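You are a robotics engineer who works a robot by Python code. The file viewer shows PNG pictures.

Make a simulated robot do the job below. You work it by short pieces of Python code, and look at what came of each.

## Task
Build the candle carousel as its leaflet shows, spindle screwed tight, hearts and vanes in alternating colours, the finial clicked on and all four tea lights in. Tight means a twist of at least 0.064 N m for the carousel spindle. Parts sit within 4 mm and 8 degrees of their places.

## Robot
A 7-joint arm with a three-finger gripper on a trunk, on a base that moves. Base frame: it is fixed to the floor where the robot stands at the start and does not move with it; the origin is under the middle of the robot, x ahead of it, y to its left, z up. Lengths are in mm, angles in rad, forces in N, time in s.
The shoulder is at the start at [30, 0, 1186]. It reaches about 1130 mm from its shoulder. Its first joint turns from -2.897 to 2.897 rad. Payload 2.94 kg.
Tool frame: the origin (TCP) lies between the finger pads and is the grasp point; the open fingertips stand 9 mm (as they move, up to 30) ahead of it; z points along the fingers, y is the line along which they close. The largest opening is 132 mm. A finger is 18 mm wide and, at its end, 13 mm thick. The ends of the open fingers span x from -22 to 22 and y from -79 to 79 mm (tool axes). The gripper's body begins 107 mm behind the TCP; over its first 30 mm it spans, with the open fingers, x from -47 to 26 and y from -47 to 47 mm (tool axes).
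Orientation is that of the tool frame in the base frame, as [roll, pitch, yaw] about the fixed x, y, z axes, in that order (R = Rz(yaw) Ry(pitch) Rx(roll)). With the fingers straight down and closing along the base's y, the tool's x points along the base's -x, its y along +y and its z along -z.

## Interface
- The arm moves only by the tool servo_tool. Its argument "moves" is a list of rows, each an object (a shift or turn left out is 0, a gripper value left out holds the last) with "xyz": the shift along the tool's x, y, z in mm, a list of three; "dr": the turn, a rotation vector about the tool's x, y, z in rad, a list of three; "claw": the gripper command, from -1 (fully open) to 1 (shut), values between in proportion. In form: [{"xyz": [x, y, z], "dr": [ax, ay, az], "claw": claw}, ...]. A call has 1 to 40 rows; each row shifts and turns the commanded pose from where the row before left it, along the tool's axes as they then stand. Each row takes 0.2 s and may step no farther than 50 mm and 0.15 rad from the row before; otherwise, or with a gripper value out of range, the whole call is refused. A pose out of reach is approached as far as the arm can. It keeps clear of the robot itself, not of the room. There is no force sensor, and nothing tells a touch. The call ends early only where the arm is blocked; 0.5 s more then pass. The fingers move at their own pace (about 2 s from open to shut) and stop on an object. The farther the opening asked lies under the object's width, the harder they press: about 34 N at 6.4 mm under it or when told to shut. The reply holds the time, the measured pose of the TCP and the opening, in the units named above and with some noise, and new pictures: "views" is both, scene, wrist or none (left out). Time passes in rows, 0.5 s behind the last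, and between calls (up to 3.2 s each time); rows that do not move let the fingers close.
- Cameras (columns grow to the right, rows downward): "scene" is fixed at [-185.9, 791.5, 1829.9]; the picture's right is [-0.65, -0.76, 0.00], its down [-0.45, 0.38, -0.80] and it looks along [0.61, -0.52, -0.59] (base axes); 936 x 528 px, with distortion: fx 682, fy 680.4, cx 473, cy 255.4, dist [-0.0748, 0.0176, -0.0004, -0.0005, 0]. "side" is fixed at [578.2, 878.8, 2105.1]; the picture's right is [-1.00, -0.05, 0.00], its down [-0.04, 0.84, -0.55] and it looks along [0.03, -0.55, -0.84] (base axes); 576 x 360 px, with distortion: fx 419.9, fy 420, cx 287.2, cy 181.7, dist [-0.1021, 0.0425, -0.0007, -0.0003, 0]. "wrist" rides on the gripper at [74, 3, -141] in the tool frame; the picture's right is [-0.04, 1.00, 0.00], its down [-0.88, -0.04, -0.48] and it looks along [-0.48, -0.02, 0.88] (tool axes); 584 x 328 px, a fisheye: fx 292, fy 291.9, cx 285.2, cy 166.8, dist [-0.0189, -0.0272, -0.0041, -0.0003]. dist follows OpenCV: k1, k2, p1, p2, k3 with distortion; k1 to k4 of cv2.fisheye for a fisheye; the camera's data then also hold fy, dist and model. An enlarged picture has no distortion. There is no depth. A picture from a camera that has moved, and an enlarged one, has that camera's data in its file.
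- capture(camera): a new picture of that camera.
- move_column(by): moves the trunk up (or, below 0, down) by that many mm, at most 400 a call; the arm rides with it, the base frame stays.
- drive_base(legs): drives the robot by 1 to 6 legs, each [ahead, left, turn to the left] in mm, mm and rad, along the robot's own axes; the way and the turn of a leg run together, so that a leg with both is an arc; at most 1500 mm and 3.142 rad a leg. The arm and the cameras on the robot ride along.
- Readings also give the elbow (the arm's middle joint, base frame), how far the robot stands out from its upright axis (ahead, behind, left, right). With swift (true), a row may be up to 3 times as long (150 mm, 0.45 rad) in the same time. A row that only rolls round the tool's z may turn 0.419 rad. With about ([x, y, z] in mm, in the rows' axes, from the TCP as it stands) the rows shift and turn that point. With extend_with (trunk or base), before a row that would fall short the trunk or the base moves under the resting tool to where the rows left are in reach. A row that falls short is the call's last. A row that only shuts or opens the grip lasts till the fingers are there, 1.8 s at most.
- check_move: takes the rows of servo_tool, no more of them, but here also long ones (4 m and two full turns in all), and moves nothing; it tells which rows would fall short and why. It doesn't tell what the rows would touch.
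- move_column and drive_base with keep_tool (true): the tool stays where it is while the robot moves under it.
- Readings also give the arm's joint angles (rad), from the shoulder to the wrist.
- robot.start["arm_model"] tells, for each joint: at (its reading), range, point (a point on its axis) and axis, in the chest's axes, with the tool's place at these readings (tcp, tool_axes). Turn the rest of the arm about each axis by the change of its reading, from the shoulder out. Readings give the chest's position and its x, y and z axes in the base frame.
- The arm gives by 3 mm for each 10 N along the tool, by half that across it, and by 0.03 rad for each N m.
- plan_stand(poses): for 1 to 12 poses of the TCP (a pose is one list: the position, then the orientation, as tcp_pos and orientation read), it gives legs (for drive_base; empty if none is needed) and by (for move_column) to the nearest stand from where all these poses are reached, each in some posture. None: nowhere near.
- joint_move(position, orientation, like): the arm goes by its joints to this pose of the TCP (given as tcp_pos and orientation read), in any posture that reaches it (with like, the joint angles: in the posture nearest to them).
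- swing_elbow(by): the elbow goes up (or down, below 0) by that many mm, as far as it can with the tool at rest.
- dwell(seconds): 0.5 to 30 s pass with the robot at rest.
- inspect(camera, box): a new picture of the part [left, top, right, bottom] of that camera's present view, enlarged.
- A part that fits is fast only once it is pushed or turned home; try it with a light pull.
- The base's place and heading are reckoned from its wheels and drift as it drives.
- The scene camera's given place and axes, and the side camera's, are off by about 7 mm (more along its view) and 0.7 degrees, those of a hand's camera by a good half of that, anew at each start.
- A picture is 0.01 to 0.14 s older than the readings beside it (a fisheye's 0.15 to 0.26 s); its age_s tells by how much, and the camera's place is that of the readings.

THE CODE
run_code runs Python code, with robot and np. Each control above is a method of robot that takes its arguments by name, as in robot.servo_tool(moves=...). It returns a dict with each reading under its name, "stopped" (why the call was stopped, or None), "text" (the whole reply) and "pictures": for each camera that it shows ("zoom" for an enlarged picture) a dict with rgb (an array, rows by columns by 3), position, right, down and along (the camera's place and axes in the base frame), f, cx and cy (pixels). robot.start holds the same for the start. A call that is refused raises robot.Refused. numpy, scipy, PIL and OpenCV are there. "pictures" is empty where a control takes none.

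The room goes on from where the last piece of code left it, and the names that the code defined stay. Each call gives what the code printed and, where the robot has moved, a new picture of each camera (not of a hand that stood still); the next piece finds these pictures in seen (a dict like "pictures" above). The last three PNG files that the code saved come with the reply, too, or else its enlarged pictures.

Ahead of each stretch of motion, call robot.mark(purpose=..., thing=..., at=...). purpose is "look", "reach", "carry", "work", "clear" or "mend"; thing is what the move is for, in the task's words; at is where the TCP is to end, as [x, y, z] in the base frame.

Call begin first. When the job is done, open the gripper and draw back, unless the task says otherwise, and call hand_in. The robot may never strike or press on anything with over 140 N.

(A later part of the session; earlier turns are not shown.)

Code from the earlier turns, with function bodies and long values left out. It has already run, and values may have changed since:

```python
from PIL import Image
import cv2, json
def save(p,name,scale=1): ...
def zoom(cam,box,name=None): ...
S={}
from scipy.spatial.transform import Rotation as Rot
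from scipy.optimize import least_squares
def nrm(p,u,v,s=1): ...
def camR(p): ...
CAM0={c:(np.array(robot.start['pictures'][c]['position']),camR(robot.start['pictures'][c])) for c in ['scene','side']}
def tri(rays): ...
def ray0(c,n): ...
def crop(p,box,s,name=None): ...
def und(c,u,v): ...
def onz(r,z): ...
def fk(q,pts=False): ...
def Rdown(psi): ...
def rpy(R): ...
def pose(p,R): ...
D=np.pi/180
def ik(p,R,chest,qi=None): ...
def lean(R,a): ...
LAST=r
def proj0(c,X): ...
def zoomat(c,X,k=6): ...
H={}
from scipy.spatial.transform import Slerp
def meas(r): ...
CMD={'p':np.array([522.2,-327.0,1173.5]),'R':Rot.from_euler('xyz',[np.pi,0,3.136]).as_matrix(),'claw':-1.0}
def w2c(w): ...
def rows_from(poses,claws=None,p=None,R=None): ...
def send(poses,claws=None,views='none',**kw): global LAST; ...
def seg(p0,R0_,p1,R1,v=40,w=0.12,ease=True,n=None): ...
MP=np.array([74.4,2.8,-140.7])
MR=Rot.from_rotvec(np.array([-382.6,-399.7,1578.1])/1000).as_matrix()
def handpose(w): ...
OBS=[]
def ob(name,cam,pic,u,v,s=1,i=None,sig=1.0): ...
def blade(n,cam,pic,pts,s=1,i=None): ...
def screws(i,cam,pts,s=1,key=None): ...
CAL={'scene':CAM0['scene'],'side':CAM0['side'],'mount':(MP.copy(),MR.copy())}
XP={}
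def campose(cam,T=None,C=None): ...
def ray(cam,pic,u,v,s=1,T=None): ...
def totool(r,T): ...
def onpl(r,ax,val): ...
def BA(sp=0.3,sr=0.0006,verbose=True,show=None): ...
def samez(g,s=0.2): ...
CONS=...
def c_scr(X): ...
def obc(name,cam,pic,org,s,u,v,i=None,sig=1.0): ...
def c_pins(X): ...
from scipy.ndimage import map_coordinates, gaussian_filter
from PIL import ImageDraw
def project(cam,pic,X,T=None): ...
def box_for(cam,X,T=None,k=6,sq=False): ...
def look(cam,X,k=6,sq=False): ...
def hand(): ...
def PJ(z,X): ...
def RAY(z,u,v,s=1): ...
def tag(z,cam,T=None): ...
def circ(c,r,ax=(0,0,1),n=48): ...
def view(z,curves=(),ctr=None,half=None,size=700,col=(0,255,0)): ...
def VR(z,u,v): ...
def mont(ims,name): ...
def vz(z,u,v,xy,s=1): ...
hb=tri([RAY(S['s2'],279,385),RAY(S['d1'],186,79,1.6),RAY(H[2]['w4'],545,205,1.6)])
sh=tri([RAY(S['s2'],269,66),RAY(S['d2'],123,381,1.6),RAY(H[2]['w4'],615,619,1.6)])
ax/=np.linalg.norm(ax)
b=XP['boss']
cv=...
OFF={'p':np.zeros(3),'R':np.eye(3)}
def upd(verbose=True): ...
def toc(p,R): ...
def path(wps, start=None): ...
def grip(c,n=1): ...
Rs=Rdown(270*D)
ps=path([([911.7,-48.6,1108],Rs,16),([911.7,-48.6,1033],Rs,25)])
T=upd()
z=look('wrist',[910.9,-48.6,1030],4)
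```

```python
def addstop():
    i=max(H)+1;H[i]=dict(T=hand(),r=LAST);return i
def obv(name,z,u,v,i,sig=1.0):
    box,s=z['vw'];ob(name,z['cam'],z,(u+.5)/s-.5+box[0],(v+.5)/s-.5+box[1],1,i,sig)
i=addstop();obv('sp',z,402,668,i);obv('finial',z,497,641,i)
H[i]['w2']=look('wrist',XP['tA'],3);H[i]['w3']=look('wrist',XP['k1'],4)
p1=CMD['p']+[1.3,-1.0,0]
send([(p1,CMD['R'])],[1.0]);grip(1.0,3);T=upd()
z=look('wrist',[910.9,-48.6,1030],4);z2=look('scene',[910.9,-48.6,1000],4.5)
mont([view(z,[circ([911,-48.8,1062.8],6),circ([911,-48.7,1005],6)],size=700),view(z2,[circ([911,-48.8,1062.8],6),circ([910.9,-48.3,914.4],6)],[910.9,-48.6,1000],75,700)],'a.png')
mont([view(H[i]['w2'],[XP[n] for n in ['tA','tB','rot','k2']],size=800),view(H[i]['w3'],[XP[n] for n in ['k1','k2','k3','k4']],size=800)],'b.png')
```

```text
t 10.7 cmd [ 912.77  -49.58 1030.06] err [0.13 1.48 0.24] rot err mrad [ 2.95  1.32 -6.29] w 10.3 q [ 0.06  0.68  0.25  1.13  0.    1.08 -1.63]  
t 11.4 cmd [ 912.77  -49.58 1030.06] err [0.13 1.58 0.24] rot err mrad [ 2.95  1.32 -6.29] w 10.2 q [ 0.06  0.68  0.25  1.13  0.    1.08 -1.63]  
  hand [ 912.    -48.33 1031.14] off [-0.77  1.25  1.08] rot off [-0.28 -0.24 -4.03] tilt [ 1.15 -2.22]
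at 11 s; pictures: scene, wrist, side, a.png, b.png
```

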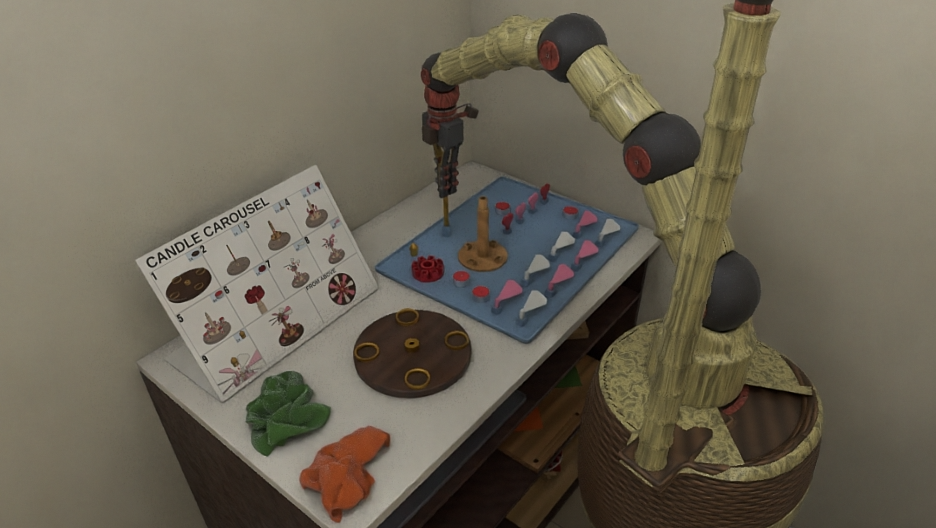

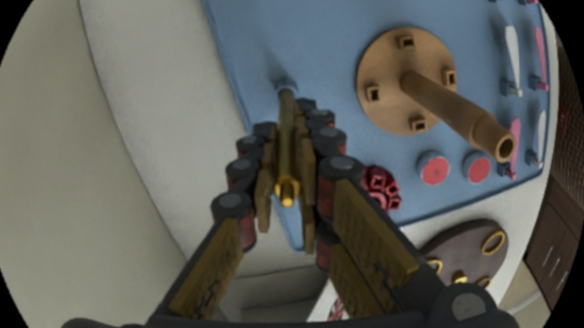

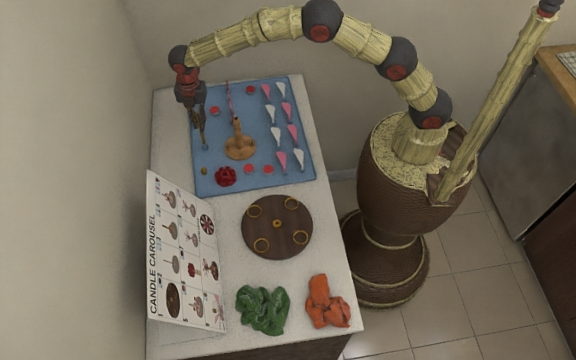

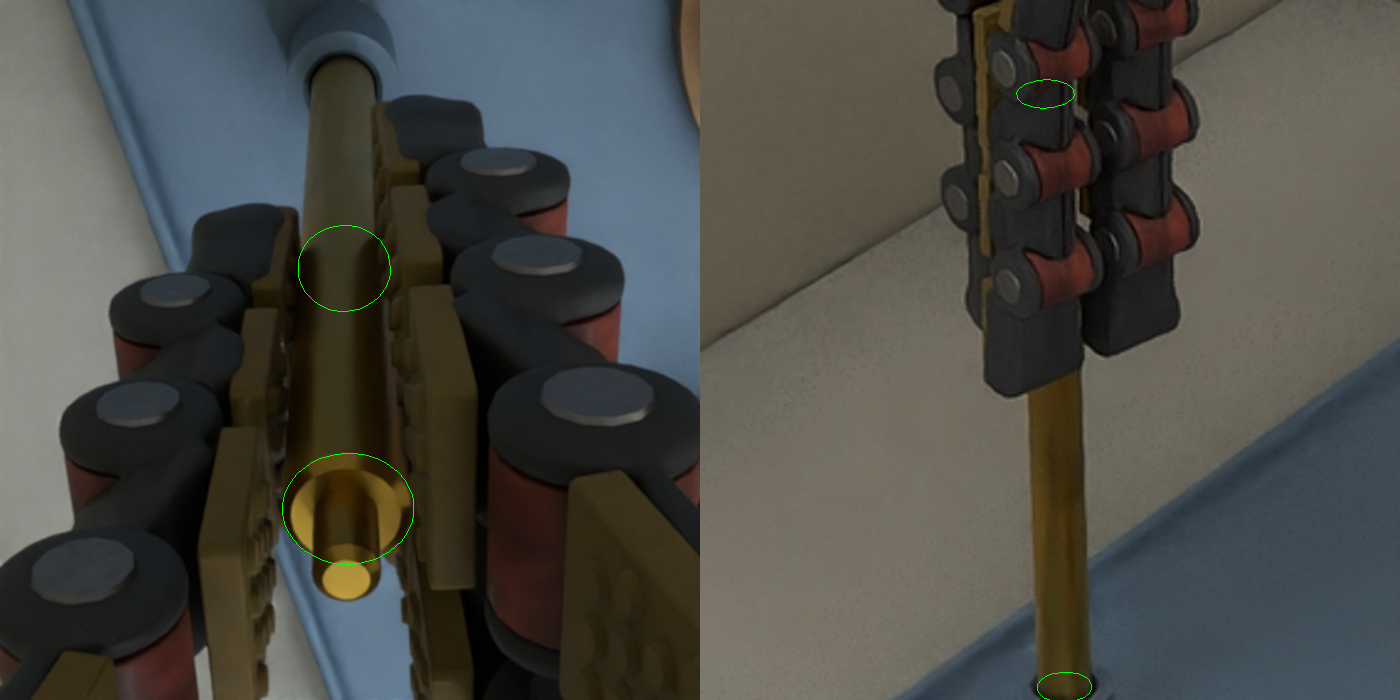

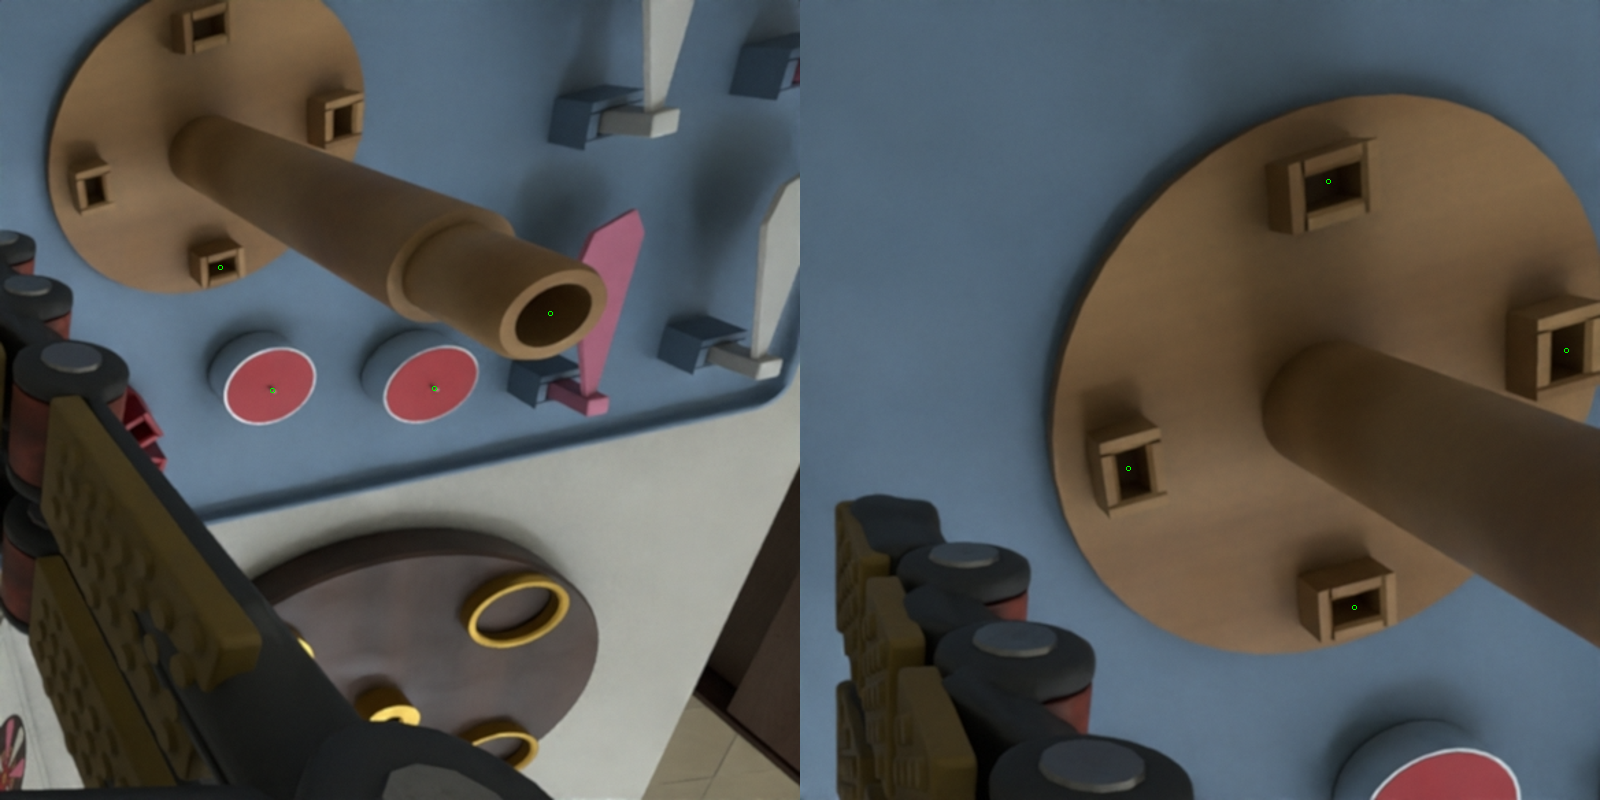

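```python
def blend(wps,start=None,v=40,w=0.13,rad=25):
    # rounded path through waypoints (position, rotation), commanded terms
    p,R=(CMD['p'],CMD['R']) if start is None else start
    P=[np.array(p,float)]+[np.array(a[0],float) for a in wps];Rs_=[R]+[a[1] for a in wps]
    pts=[];us=[]
    def add(x,u): pts.append(x);us.append(u)
    add(P[0],0.)
    for k in range(1,len(P)):
        if k<len(P)-1:
            la,lb=np.linalg.norm(P[k]-P[k-1]),np.linalg.norm(P[k+1]-P[k]);rr=wps[k-1][2] if len(wps[k-1])>2 else rad
            a=min(rr,la/2);b=min(rr,lb/2);A=P[k]-(P[k]-P[k-1])*a/max(la,1e-9);B=P[k]+(P[k+1]-P[k])*b/max(lb,1e-9);ua,ub=k-a/max(la,1e-9),k+b/max(lb,1e-9)
            x0,u0=pts[-1],us[-1]
            for t in np.linspace(0,1,40)[1:]: add(x0+(A-x0)*t,u0+(ua-u0)*t)
            for t in np.linspace(0,1,20)[1:]: add((1-t)**2*A+2*t*(1-t)*P[k]+t*t*B,ua+(ub-ua)*t)
        else:
            x0,u0=pts[-1],us[-1]
            for t in np.linspace(0,1,40)[1:]: add(x0+(P[k]-x0)*t,u0+(k-u0)*t)
    pts=np.array(pts);us=np.clip(us,0,len(P)-1);sl=Slerp(np.arange(len(P)),Rot.from_matrix(np.array(Rs_)));rr=sl(us)
    c=np.maximum(np.linalg.norm(np.diff(pts,axis=0),axis=1)/v,(rr[:-1].inv()*rr[1:]).magnitude()/w)+1e-9;c=np.r_[0,np.cumsum(c)]
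    n=int(np.ceil(c[-1]+1.2)) if c[-1]>1.2 else max(1,int(np.ceil(c[-1])));ws=np.ones(n)
    if n>2: ws[0]=.45;ws[-1]=.35
    s=np.cumsum(ws)/ws.sum()*c[-1]
    return [(np.array([np.interp(t,c,pts[:,j]) for j in range(3)]),sl([float(np.interp(t,c,us))]).as_matrix()[0]) for t in s]
OFF['p']=np.array([-0.5,1.0,1.0]);OFF['R']=np.eye(3)
robot.mark(purpose='carry',thing='carousel spindle',at=[633,260,1068])
p0=CMD['p'].copy();R0c=CMD['R'].copy();Rb=Rdown(370*D)
tg=np.array([633.2,259.7,1070])-Rb@[0,0.76,0]-OFF['p']
ps=seg(p0,R0c,p0+[0,0,36],R0c,v=14,ease=False)
ps+=blend([(p0+[0,0,70],R0c),(tg+[0,0,30],Rb),(tg,Rb)],start=ps[-1])
print(len(ps));r=send(ps);T=upd()
tip=T[0]+T[1]@[0,0.76,145]
za=look('scene',tip);zb=look('side',tip);zc=look('wrist',tip,6)
cv=[circ(XP['boss'],14),circ(tip,4)]
mont([view(z_,cv,tip,30,600) for z_ in (za,zb,zc)],'a.png')
```

```text
20
t 15.9 cmd [ 633.57  259.45 1069.  ] err [-0.67  1.55  2.6 ] rot err mrad [-5.37  4.15 -8.52] w 10.2 q [-0.53  0.12  0.43  1.73 -0.    0.87 -2.79]  
  hand [ 632.95  259.49 1070.57] off [-0.61  0.04  1.57] rot off [-4.43  4.45 -6.34] tilt [-4.46 -4.42]
at 16 s; pictures: scene, wrist, side, a.png
```

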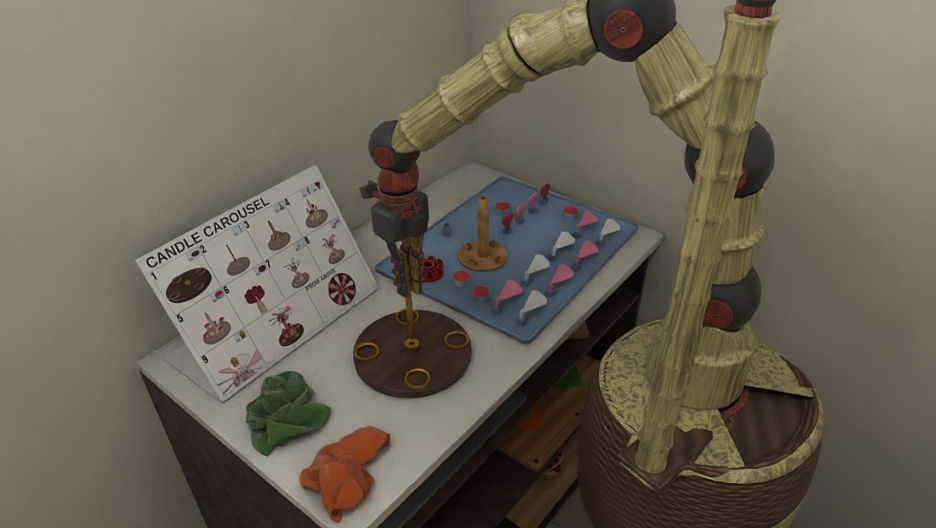

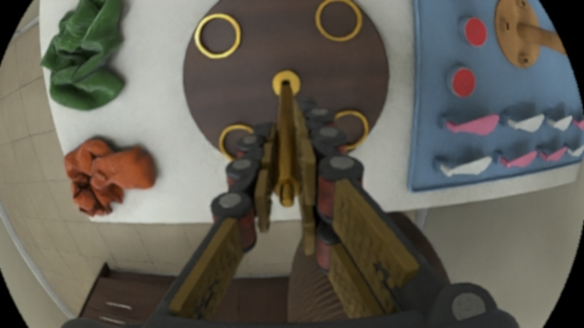

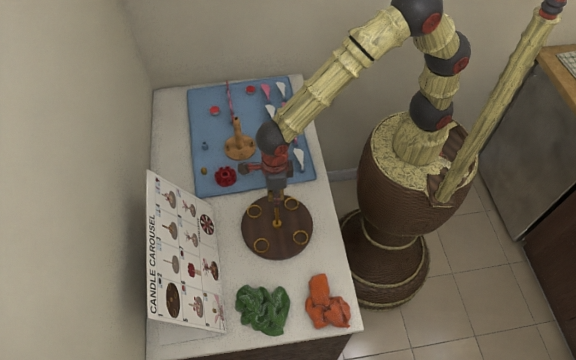

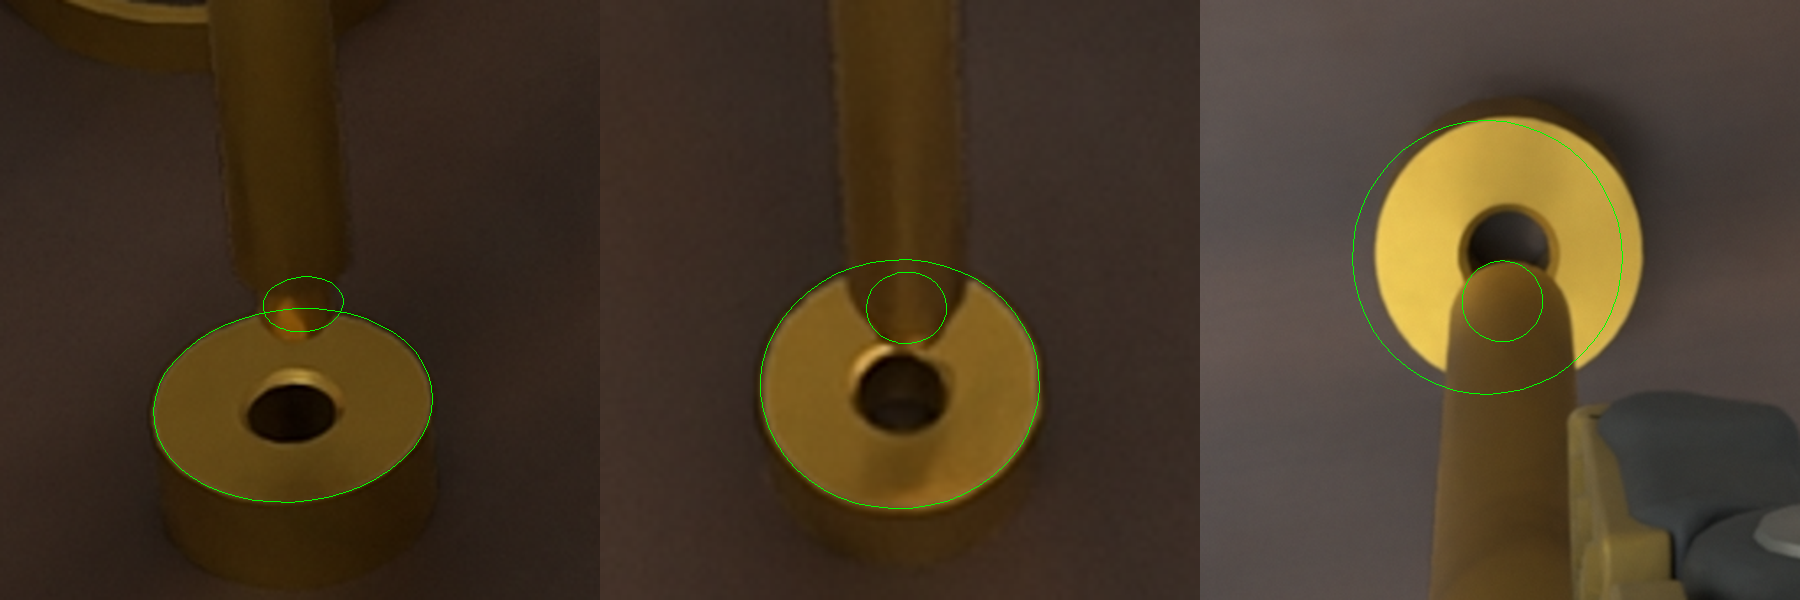

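```python
i=addstop();obv('boss',zc,1508-1200,254,i)
H[i]['scene']=look('scene',T[0]+[0,0,85],4.5,);H[i]['side']=look('side',T[0]+[0,0,85],6)
H[i]['w2']=look('wrist',[690,270,906],2.4);H[i]['w3']=look('wrist',[680,20,906],3)
def gam(im,g=0.6): return Image.fromarray((255*(np.asarray(im)/255.)**g).astype(np.uint8))
mont([gam(view(H[i]['scene'],[],T[0]+[0,0,85],100,900)),gam(view(H[i]['side'],[],T[0]+[0,0,85],100,900))],'a.png')
mont([view(H[i]['w2'],[XP[n] for n in ['r1','r4','boss']],size=900),view(H[i]['w3'],[XP[n] for n in ['tA','tB','k2','k3','B1c1','B1c2']],size=900)],'b.png')
mont([gam(view(z_,[],tip,16,800),0.5) for z_ in (za,zb)],'c.png')
```

```text
at 16 s; pictures: a.png, b.png, c.png
```

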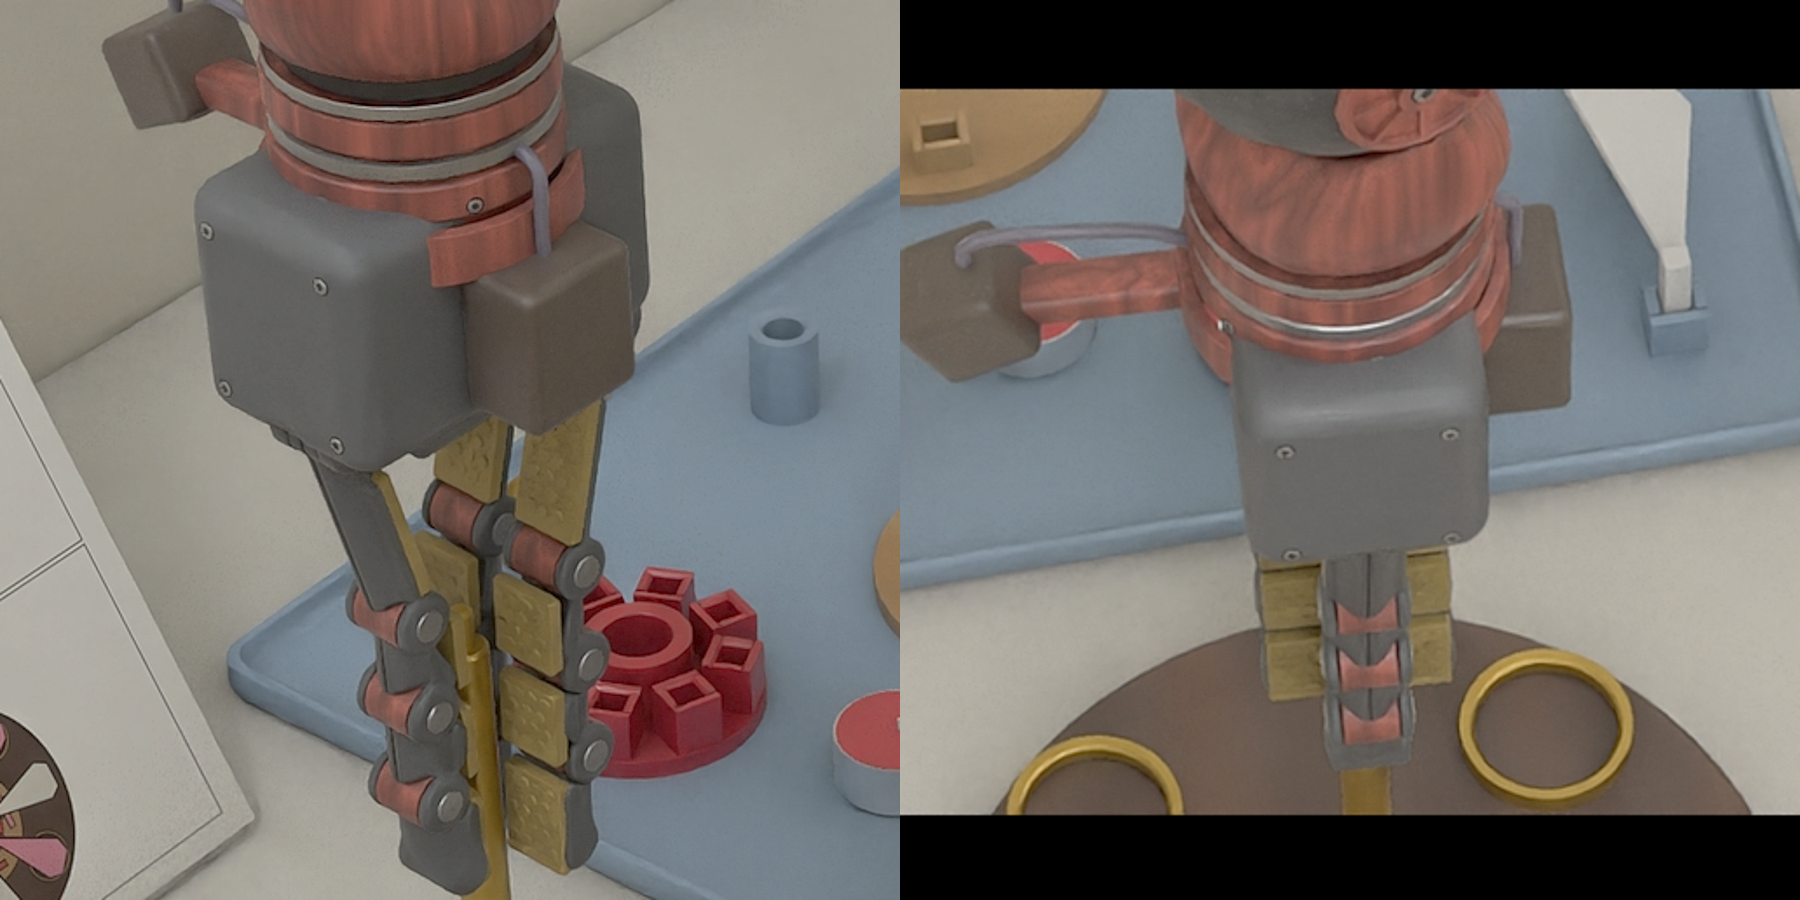

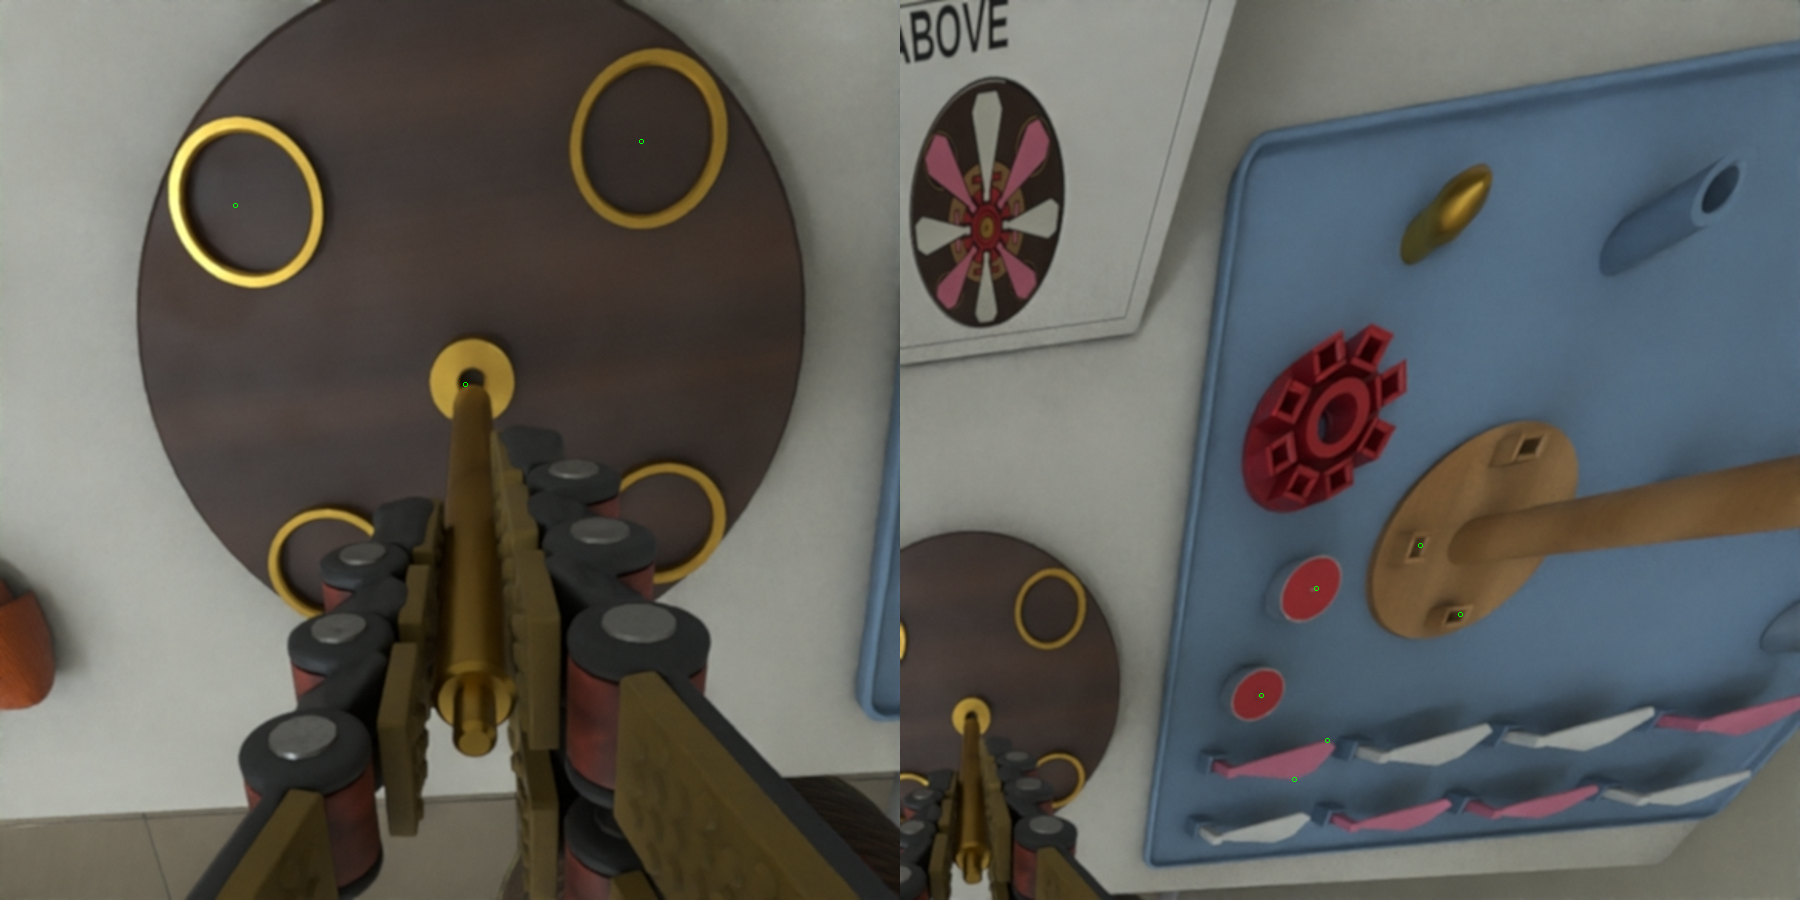

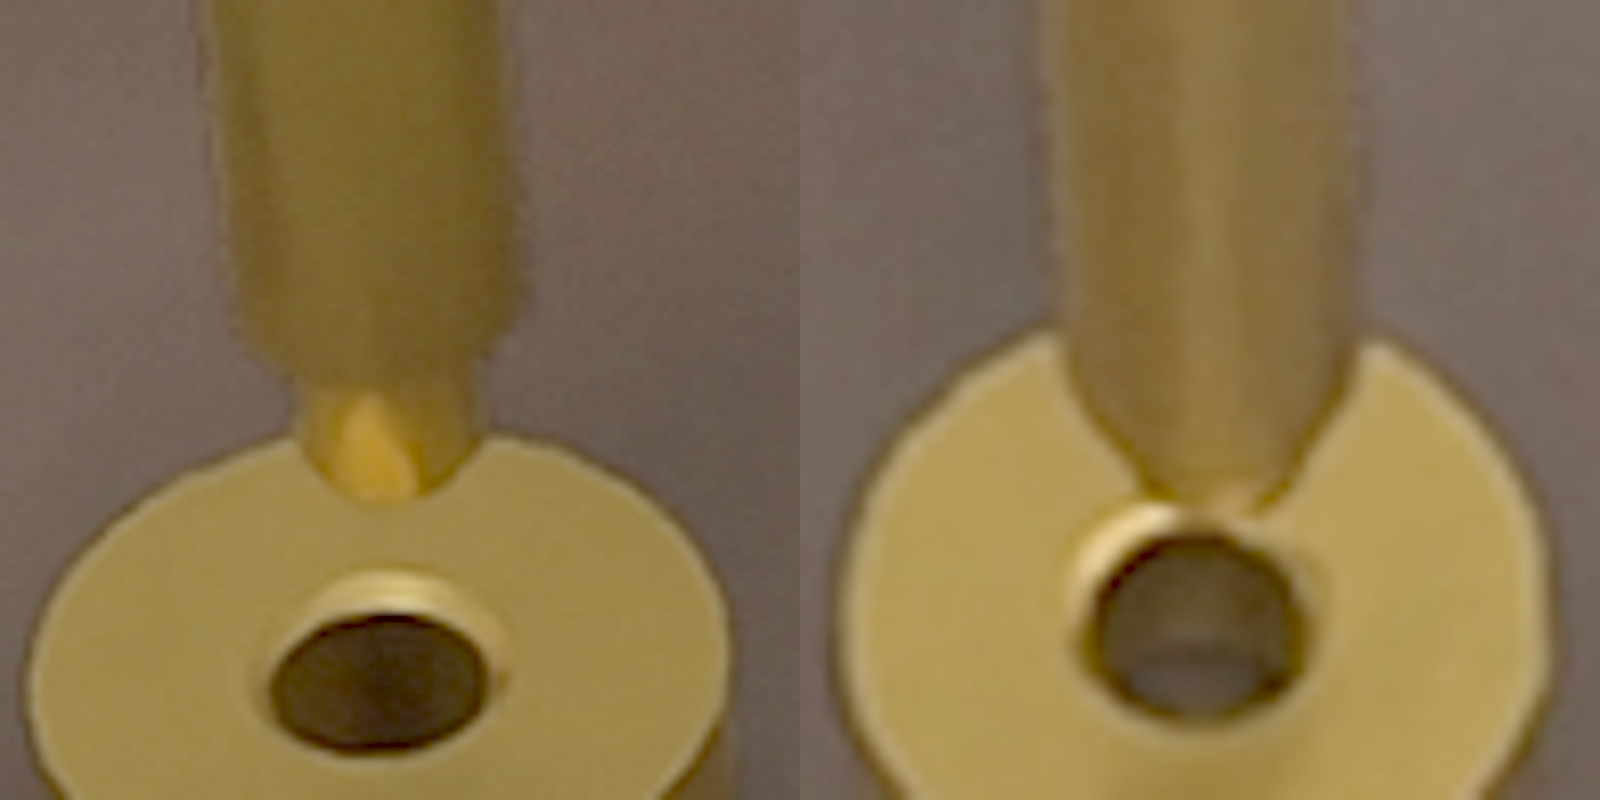

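```python
def feat(z,kind):
    a=z['rgb'].astype(float)
    g={'lum':a.mean(2),'red':a[...,0]-(a[...,1]+a[...,2])/2,'yel':(a[...,0]+a[...,1])/2-a[...,2]*0.5,'dark':-a.mean(2),'warm':a[...,0]-a[...,2]}[kind]
    return gaussian_filter(g,0.8)
def fitcirc(z,c,r,kind='lum',srch=2.5,free_r=True,arc=None,it=3,tol=0.25):
    g=feat(z,kind);c=np.array(c,float);a=np.linspace(0,2*np.pi,90,endpoint=False) if arc is None else np.linspace(arc[0],arc[1],60)
    U=np.c_[np.cos(a),np.sin(a),0*a];r0=r
    for k in range(it):
        ts=np.linspace(-srch,srch,61);P=c+U[:,None,:]*(r+ts)[None,:,None];q=PJ(z,P.reshape(-1,3))
        v=map_coordinates(g,[q[:,1],q[:,0]],order=1,cval=np.nan).reshape(len(a),-1);dv=-np.gradient(v,axis=1)
        ok=~np.isnan(dv).any(1);dv=np.nan_to_num(dv);j=np.clip(dv.argmax(1),1,len(ts)-2);ii=np.arange(len(a))
        y0,y1,y2=dv[ii,j-1],dv[ii,j],dv[ii,j+1];den=y0-2*y1+y2;off=np.where(np.abs(den)>1e-9,0.5*(y0-y2)/np.where(den==0,1,den),0).clip(-1,1)
        t=ts[j]+off*(ts[1]-ts[0]);ok&=y1>0.3*np.median(y1[ok]);E=(c+U*(r+t)[:,None])[ok,:2]
        s=least_squares(lambda x:np.r_[np.linalg.norm(E-x[:2],axis=1)-x[2],(x[2]-r0)*(0.01 if free_r else 30)],[c[0],c[1],r],loss='cauchy',f_scale=tol)
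        c[:2]=s.x[:2];r=s.x[2];srch=max(srch*0.5,0.8)
    e=np.abs(s.fun[:-1]);return c,r,float((e<2*tol).sum()/len(a))
def obcirc(name,z,r,kind,i=None,dz=0,sig=0.12,srch=3.0,arc=None):
    c,rr,q=fitcirc(z,XP[name],r,kind,srch,arc=arc)
    print(name,z['cam'],i,c-XP[name],round(rr,2),round(q,2))
    if q>0.55:
        OBS[:]=[o for o in OBS if not(o[0]==name and o[1]==z['cam'] and o[2]==i)]
        cc,R=campose(z['cam'],z['T']);v=R.T@(c-cc);OBS.append((name,z['cam'],i,v[:2]/v[2],max(sig/v[2],0.25/z['f'])))
for n,q in dict(b=(206,231),a=(320,286),d=(224,388),c=(336,444),F=(475,205)).items(): obv('@'+n,H[i]['scene'],*q,i,0.7)
for n,q in dict(b=(385,452),a=(550,435),d=(391,555),c=(552,538)).items(): obv('@'+n,H[i]['side'],*q,i,0.6)
ob('@F','side',H[2]['side'],338,121,1.6,2,0.8)
CONS.append(lambda X:np.ravel([(X['@'+a]*[1,-1,1]-X['@'+a.upper()])/0.12 for a in 'abcd']))
for n in ['r1','r2','r3','r4']:
    obcirc(n,S['s3'],23.5,'yel');obcirc(n,S['d3'],23.5,'yel')
for z_ in (S['s3'],S['d3']): obcirc('boss',z_,14,'yel')
for n in ['r2','r3']: obcirc(n,H[2]['w3'],23.5,'yel',2)
for n in ['r1','r4']: obcirc(n,H[i]['w2'],23.5,'yel',i,srch=4.5)
obcirc('boss',zc,14,'yel',i,srch=3.5)
for n in 'ABCD': XP['c'+n]=XP['t'+n]-[0,0,4.5]
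for n,zs in dict(A=[(S['s1'],None),(S['d1'],None),(H[2]['w2'],2),(H[3]['w2'],3),(H[4]['w3'],4)],B=[(S['s4'],None),(S['d1'],None),(H[2]['w2'],2),(H[3]['w2'],3),(H[4]['w3'],4)],C=[(S['s2'],None),(S['d2'],None),(H[0]['w1'],0)],D=[(S['s5'],None),(S['d2'],None),(H[0]['w1'],0),(H[1]['w1'],1)]).items():
    for z_,k in zs: obcirc('c'+n,z_,18.3,'red',k,srch=4)
CONS.append(samez(['cA','cB','cC','cD'],0.1))
for z_,k in [(S['s2'],None),(S['d2'],None),(H[2]['w2'],2),(H[3]['w2'],3),(H[1]['w1'],1)]: obcirc('rot',z_,6.8,'dark',k,srch=2)
OBS[:]=[o for o in OBS if not(o[0] in('k1','k2','k3','k4') and o[2]==1)]
BA(0.6,0.0012,show=['boss','r1','r2','r3','r4','cA','cB','cC','cD','rot','sp','finial','hub','@A'])
```

```text
r1 scene None [ 0.56 -0.42  0.  ] 23.45 0.72
r1 side None [ 0.17 -0.12  0.  ] 23.42 0.89
r2 scene None [ 0.32 -0.17  0.  ] 23.41 0.97
r2 side None [ 0.03 -0.03  0.  ] 23.41 0.84
r3 scene None [ 0.36 -0.14  0.  ] 23.45 0.86
r3 side None [-0.13 -0.26  0.  ] 23.43 1.0
r4 scene None [ 0.36 -0.08  0.  ] 23.45 0.98
r4 side None [-0.04 -0.1   0.  ] 23.43 0.99
boss scene None [-0.09  0.3   0.  ] 13.95 1.0
boss side None [-0.04  0.33  0.  ] 13.93 1.0
r2 wrist 2 [-0.55  0.37  0.  ] 23.73 0.97
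r3 wrist 2 [-0.75  0.97  0.  ] 23.74 0.77
r1 wrist 4 [ 0.15 -2.07  0.  ] 23.29 1.0
r4 wrist 4 [ 0.48 -2.91  0.  ] 23.4 1.0
boss wrist 4 [ 0.8  -2.11  0.  ] 13.86 0.83
cA scene None [ 0.98 -0.25  0.  ] 18.28 1.0
cA side None [ 0.26 -0.02  0.  ] 18.26 1.0
cA wrist 2 [-0.63  0.57  0.  ] 18.03 1.0
cA wrist 3 [-1.43  0.88  0.  ] 18.04 0.96
cA wrist 4 [-0.38  0.13  0.  ] 17.91 0.78
cB scene None [0.54 0.   0.  ] 18.3 1.0
cB side None [-0.03 -0.01  0.  ] 18.27 1.0
cB wrist 2 [-1.02  0.76  0.  ] 18.1 1.0
cB wrist 3 [-1.89  0.86  0.  ] 18.14 0.97
cB wrist 4 [-0.04  0.14  0.  ] 17.91 0.68
cC scene None [ 0.48 -0.46  0.  ] 18.29 0.97
cC side None [0.01 0.15 0.  ] 18.16 0.98
cC wrist 0 [2.35 0.53 0.  ] 18.41 0.97
cD scene None [ 0.36 -0.71  0.  ] 18.33 0.96
cD side None [0.04 0.13 0.  ] 18.19 0.9
cD wrist 0 [ 0.51 -0.7   0.  ] 18.34 0.98
cD wrist 1 [ 0.39 -0.27  0.  ] 18.19 0.92
rot scene None [-0.47  0.81  0.  ] 6.39 0.99
rot side None [-0.03  0.9   0.  ] 6.38 0.97
rot wrist 2 [-0.08  0.03  0.  ] 6.35 1.0
rot wrist 3 [-0.56  0.35  0.  ] 6.36 1.0
rot wrist 1 [-0.09  0.72  0.  ] 5.98 0.93
rms 0.622100118517588
[[  6.06  -1.23   0.09   1.78  -4.15  -3.78]
 [  2.76  -6.03 -10.29   1.69   4.44  -8.49]
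 [ -8.92  -0.48   6.84  -0.92  -0.66  -0.38]
 [  0.96  -0.02   1.29  -0.55  -0.36   0.22]
 [ -0.08   0.06  -0.25  -0.25   0.5   -0.53]
 [ -0.34   0.08  -0.51   0.38  -0.4    0.53]
 [  0.09  -0.73  -0.55   0.87  -0.12  -1.36]
 [ -0.42   0.56   0.52  -2.16  -0.39   0.46]]
sd [[1.64 1.79 1.67 0.66 0.75 1.21]
 [1.43 1.51 1.85 0.8  0.85 1.19]
 [0.24 0.28 0.94 1.12 1.   1.25]]
cons max 1.0731662851969759
  out ('finial', 'side', None) [-2.64 -0.57]
  out ('finial', 'wrist', 1) [1.73 2.79]
  out ('@F', 'side', 2) [-0.03  2.49]
  out ('cA', 'wrist', 4) [ 4.18 -0.01]
  out ('cB', 'wrist', 4) [3.48 1.12]
  out ('cC', 'wrist', 0) [-0.82 -3.8 ]
@A [ -16.9    45.73 -159.57] [0.16 0.37 0.9 ]
boss [633.5  258.26 911.28] [0.51 0.6  1.05]
cA [743.58  42.68 901.77] [0.37 0.4  1.03]
cB [674.78  45.28 901.76] [0.39 0.41 1.03]
cC [ 899.85 -223.52  901.82] [0.51 0.53 1.03]
cD [ 771.98 -340.19  901.66] [0.54 0.57 1.03]
finial [898.55  58.96 914.43] [0.47 0.52 1.1 ]
hub [820.1   77.18 908.5 ] [0.64 0.66 1.21]
r1 [709.41 214.72 906.48] [0.47 0.55 1.06]
r2 [589.57 182.29 906.52] [0.48 0.55 1.05]
r3 [557.26 302.14 906.43] [0.58 0.69 1.06]
r4 [677.24 334.37 906.19] [0.57 0.68 1.06]
rot [ 784.42  -55.58 1045.45] [0.35 0.35 0.97]
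sp [ 910.87  -48.56 1072.84] [0.41 0.44 1.01]
at 16 s; pictures: none, as the robot has not moved
```

```python
def vplanes(rays):
    A=[];b=[]
    for o,d in rays:
        n=np.array([-d[1],d[0]]);n/=np.linalg.norm(n);A.append(n);b.append(n@o[:2])
    return np.linalg.lstsq(np.array(A),np.array(b),rcond=None)[0]
bs=[fitcirc(z_,XP['boss'],14,'yel')[0] for z_ in (za,zb)];print(bs)
def rayto(z,X): c,R=campose(z['cam'],z['T']);d=np.array(X)-c;return c,d/np.linalg.norm(d)
bxy=vplanes([rayto(za,bs[0]),rayto(zb,bs[1])])
st=vplanes([VR(za,389,430),VR(zb,407,370)]);print(bxy,st,st-bxy)
def rodfit(z,p0,p1,r,kind='warm',srch=3,n=25):
    # lateral offsets (mm) of a rod's middle from the line p0-p1, seen in z
    g=feat(z,kind);c,R=campose(z['cam'],z['T']);out=[]
    for t in np.linspace(0,1,n):
        P=p0+(p1-p0)*t;u=np.cross(p1-p0,P-c);u/=np.linalg.norm(u);e=[]
        for sgn in (1,-1):
            ts=np.linspace(-srch,srch,61);q=PJ(z,P+sgn*np.outer(r+ts,u));v=map_coordinates(g,[q[:,1],q[:,0]],order=1);dv=np.abs(np.gradient(v));e.append(ts[dv.argmax()])
        out.append([t,(e[0]-e[1])/2,(e[0]+e[1])/2])
    out=np.array(out);s=least_squares(lambda x:x[0]+(x[1]-x[0])*out[:,0]-out[:,1],[0,0],loss='cauchy',f_scale=0.2)
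    return s.x,u,np.median(out[:,2])
def rod3(zs,p0,p1,r,kind='warm',srch=3):
    A=[];b=[]
    for z in zs:
        x,u,dr=rodfit(z,p0,p1,r,kind,srch);A.append(u[:2]);b.append(x);print('  ',z['cam'],x,u,round(dr,2))
    s=np.linalg.lstsq(np.array(A),np.array(b),rcond=None)[0];return p0+np.r_[s[:,0],0],p1+np.r_[s[:,1],0]
z1=look('scene',[633,258,980],5);z2=look('side',[633,258,980],5)
a,b=rod3([z1,z2],np.array([633.3,258.3,938]),np.array([633.3,258.3,1035]),6);print(a,b,(b-a)/97*1000)
print('stub end',vz(za,*( (np.array([385,455])+.5)/za['vw'][1]-.5+za['vw'][0][:2]),st),'shoulder',vz(za,*((np.array([376,290])+.5)/za['vw'][1]-.5+za['vw'][0][:2]),st))
print(H[4]['Tf'][0],H[4]['Tf'][1][:,2]*1000)
```

```text
[array([633.6 , 258.31, 911.28]), array([633.26, 258.36, 911.28])]
[633.25 258.54] [632.55 257.63] [-0.7  -0.91]
   scene [-1.08  0.5 ] [ 0.55  0.84 -0.  ] -0.25
   side [-1.05 -0.06] [ 1.    0.08 -0.  ] -0.05
[632.3  257.67 938.  ] [ 633.19  258.97 1035.  ] [   9.17   13.42 1000.  ]
stub end [632.67 257.83 923.24] shoulder [632.59 257.7  932.17]
[ 632.54  260.04 1071.09] [  -4.07   -6.58 -999.97]
at 16 s; pictures: 088_zoom.png, 089_zoom.png
```

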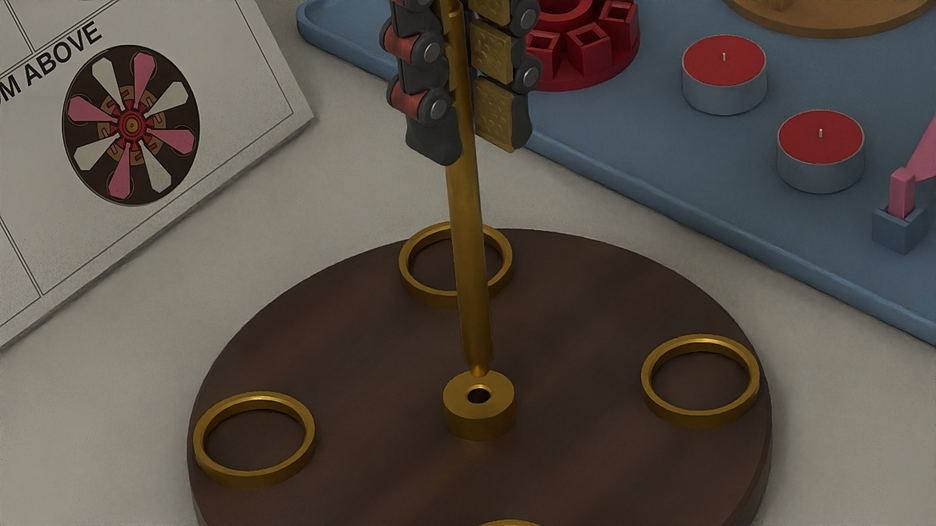

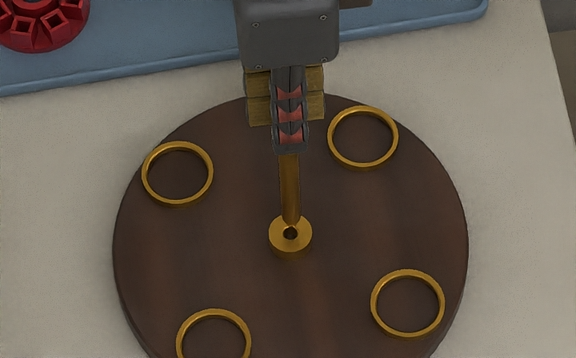

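```python
robot.mark(purpose='carry',thing='carousel spindle',at=[633,259,1056])
# a turn about base x by +a moves the tip (below the TCP) toward +y; about y by -a toward +x
dR=Rot.from_rotvec([0.0065,-0.005,0]).as_matrix()
R1=dR@CMD['R'];p0=CMD['p'].copy()
ps=[(p0+[0,0,-4],R1),(p0+[0,0,-7.5],R1),(p0+[0,0,-9.5],R1),(p0+[0,0,-11],R1),(p0+[0,0,-12.5],R1),(p0+[0,0,-14],R1),(p0+[0,0,-15],R1)]
send(ps);T=upd()
BZ=911.3;BXY=np.array([633.3,258.4])
def spview(name='a.png'):
    c=np.r_[BXY,BZ+4];za=look('scene',c);zb=look('side',c)
    cv=[circ(np.r_[BXY,BZ],14)]
    mont([gam(view(z_,cv,c,20,700),0.55) for z_ in (za,zb)],name);return za,zb
za,zb=spview()
```

```text
t 17.5 cmd [ 633.57  259.45 1054.  ] err [-0.67  1.15  1.9 ] rot err mrad [-1.46  2.84  0.48] w 10.2 q [-0.52  0.13  0.44  1.74  0.    0.83 -2.8 ]  
  hand [ 632.33  259.96 1056.82] off [-1.24  0.51  2.82] rot off [-3.36  1.6   0.31] tilt [3.4  3.14]
at 18 s; pictures: scene, wrist, side, a.png
```

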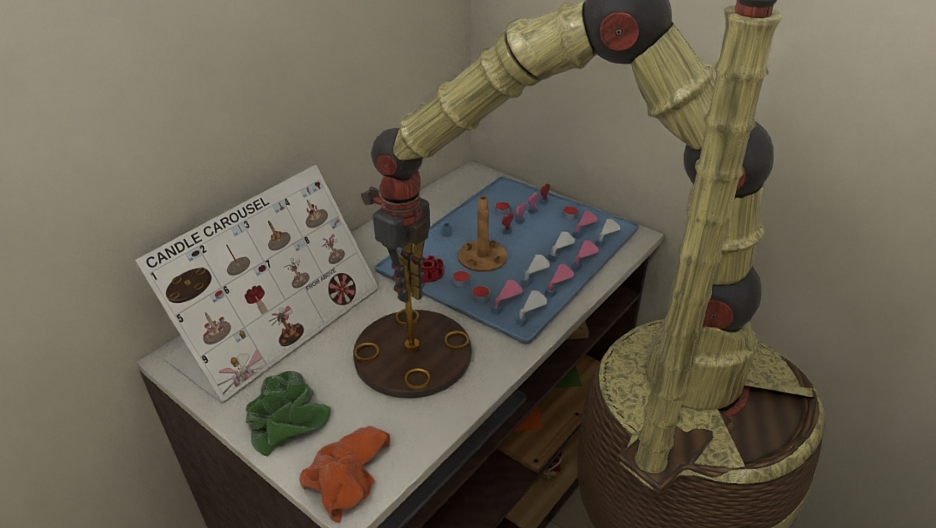

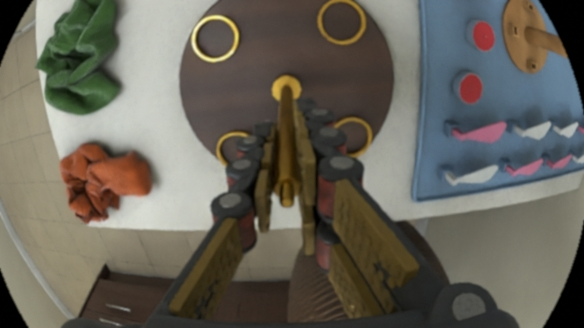

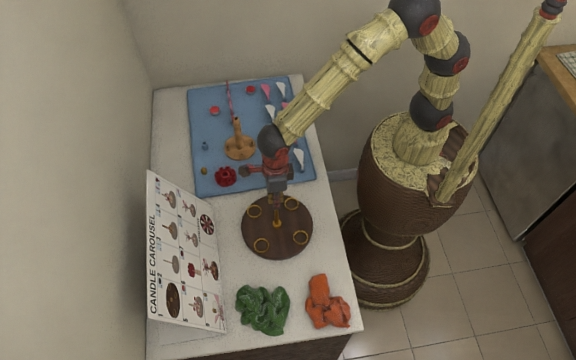

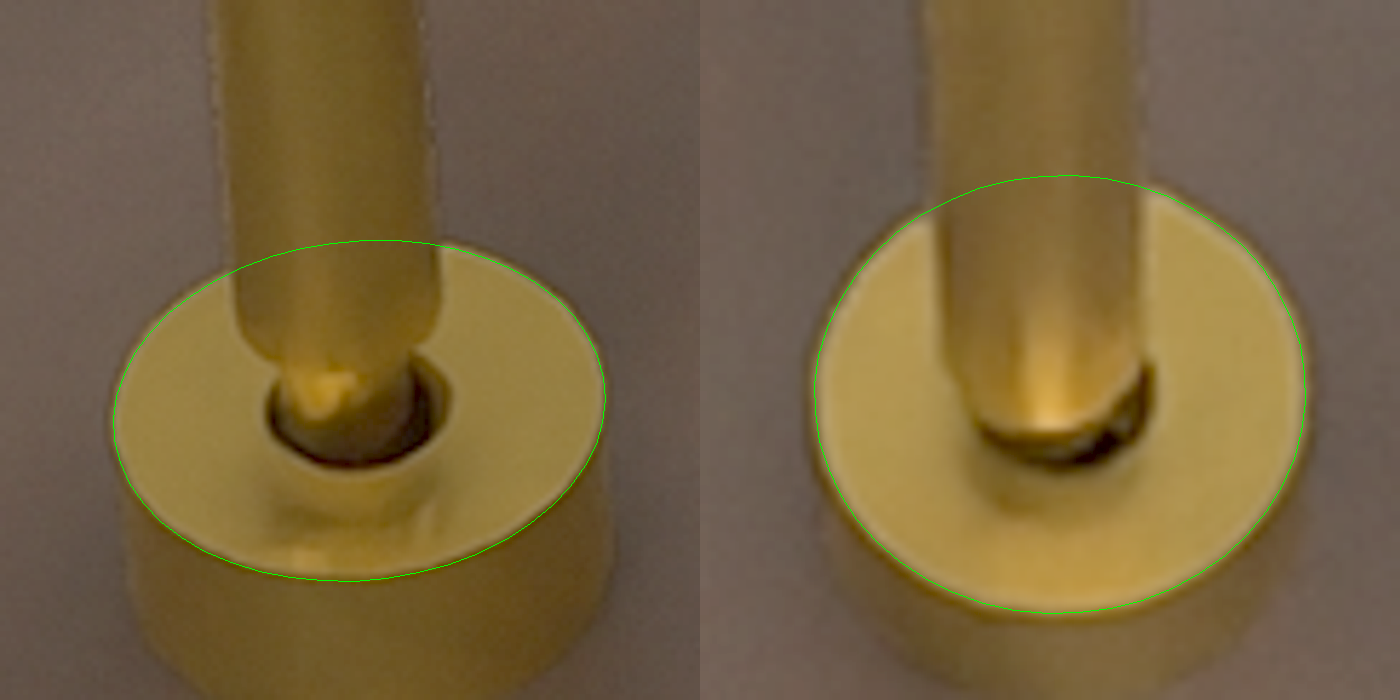

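```python
def vzv(z,u,v,xy):
    o,d=VR(z,u,v);t=np.dot(np.array(xy)-o[:2],d[:2])/np.dot(d[:2],d[:2]);return o+t*d
print(vplanes([VR(za,347,385),VR(zb,342,330)]),vzv(za,338,298,[634.2,258.4]))
z1=look('scene',[633,258,980],5);z2=look('side',[633,258,980],5)
a,b=rod3([z1,z2],np.array([633.3,258.3,925]),np.array([633.3,258.3,1020]),6);print(a,b,(b-a)/95*1000)
zc=look('wrist',[633,258,915],6);c,rr,q=fitcirc(zc,np.r_[BXY,BZ],14,'yel',3);print(c,rr,q)
mont([view(zc,[circ(c,14),circ(c,4.3)],c,25,700),gam(view(z1,[],[633,258,1075],45,700))],'a.png')
```

```text
[634.2  258.54] [634.33 258.6  919.36]
   scene [0.85 0.95] [ 0.55  0.84 -0.  ] -0.2
   side [0.82 0.73] [ 1.    0.08 -0.  ] 0.05
[634.08 258.8  925.  ] [ 633.97  259.   1020.  ] [  -1.18    2.09 1000.  ]
[632.15 259.34 911.3 ] 13.952509983390415 0.7888888888888889
at 18 s; pictures: a.png
```

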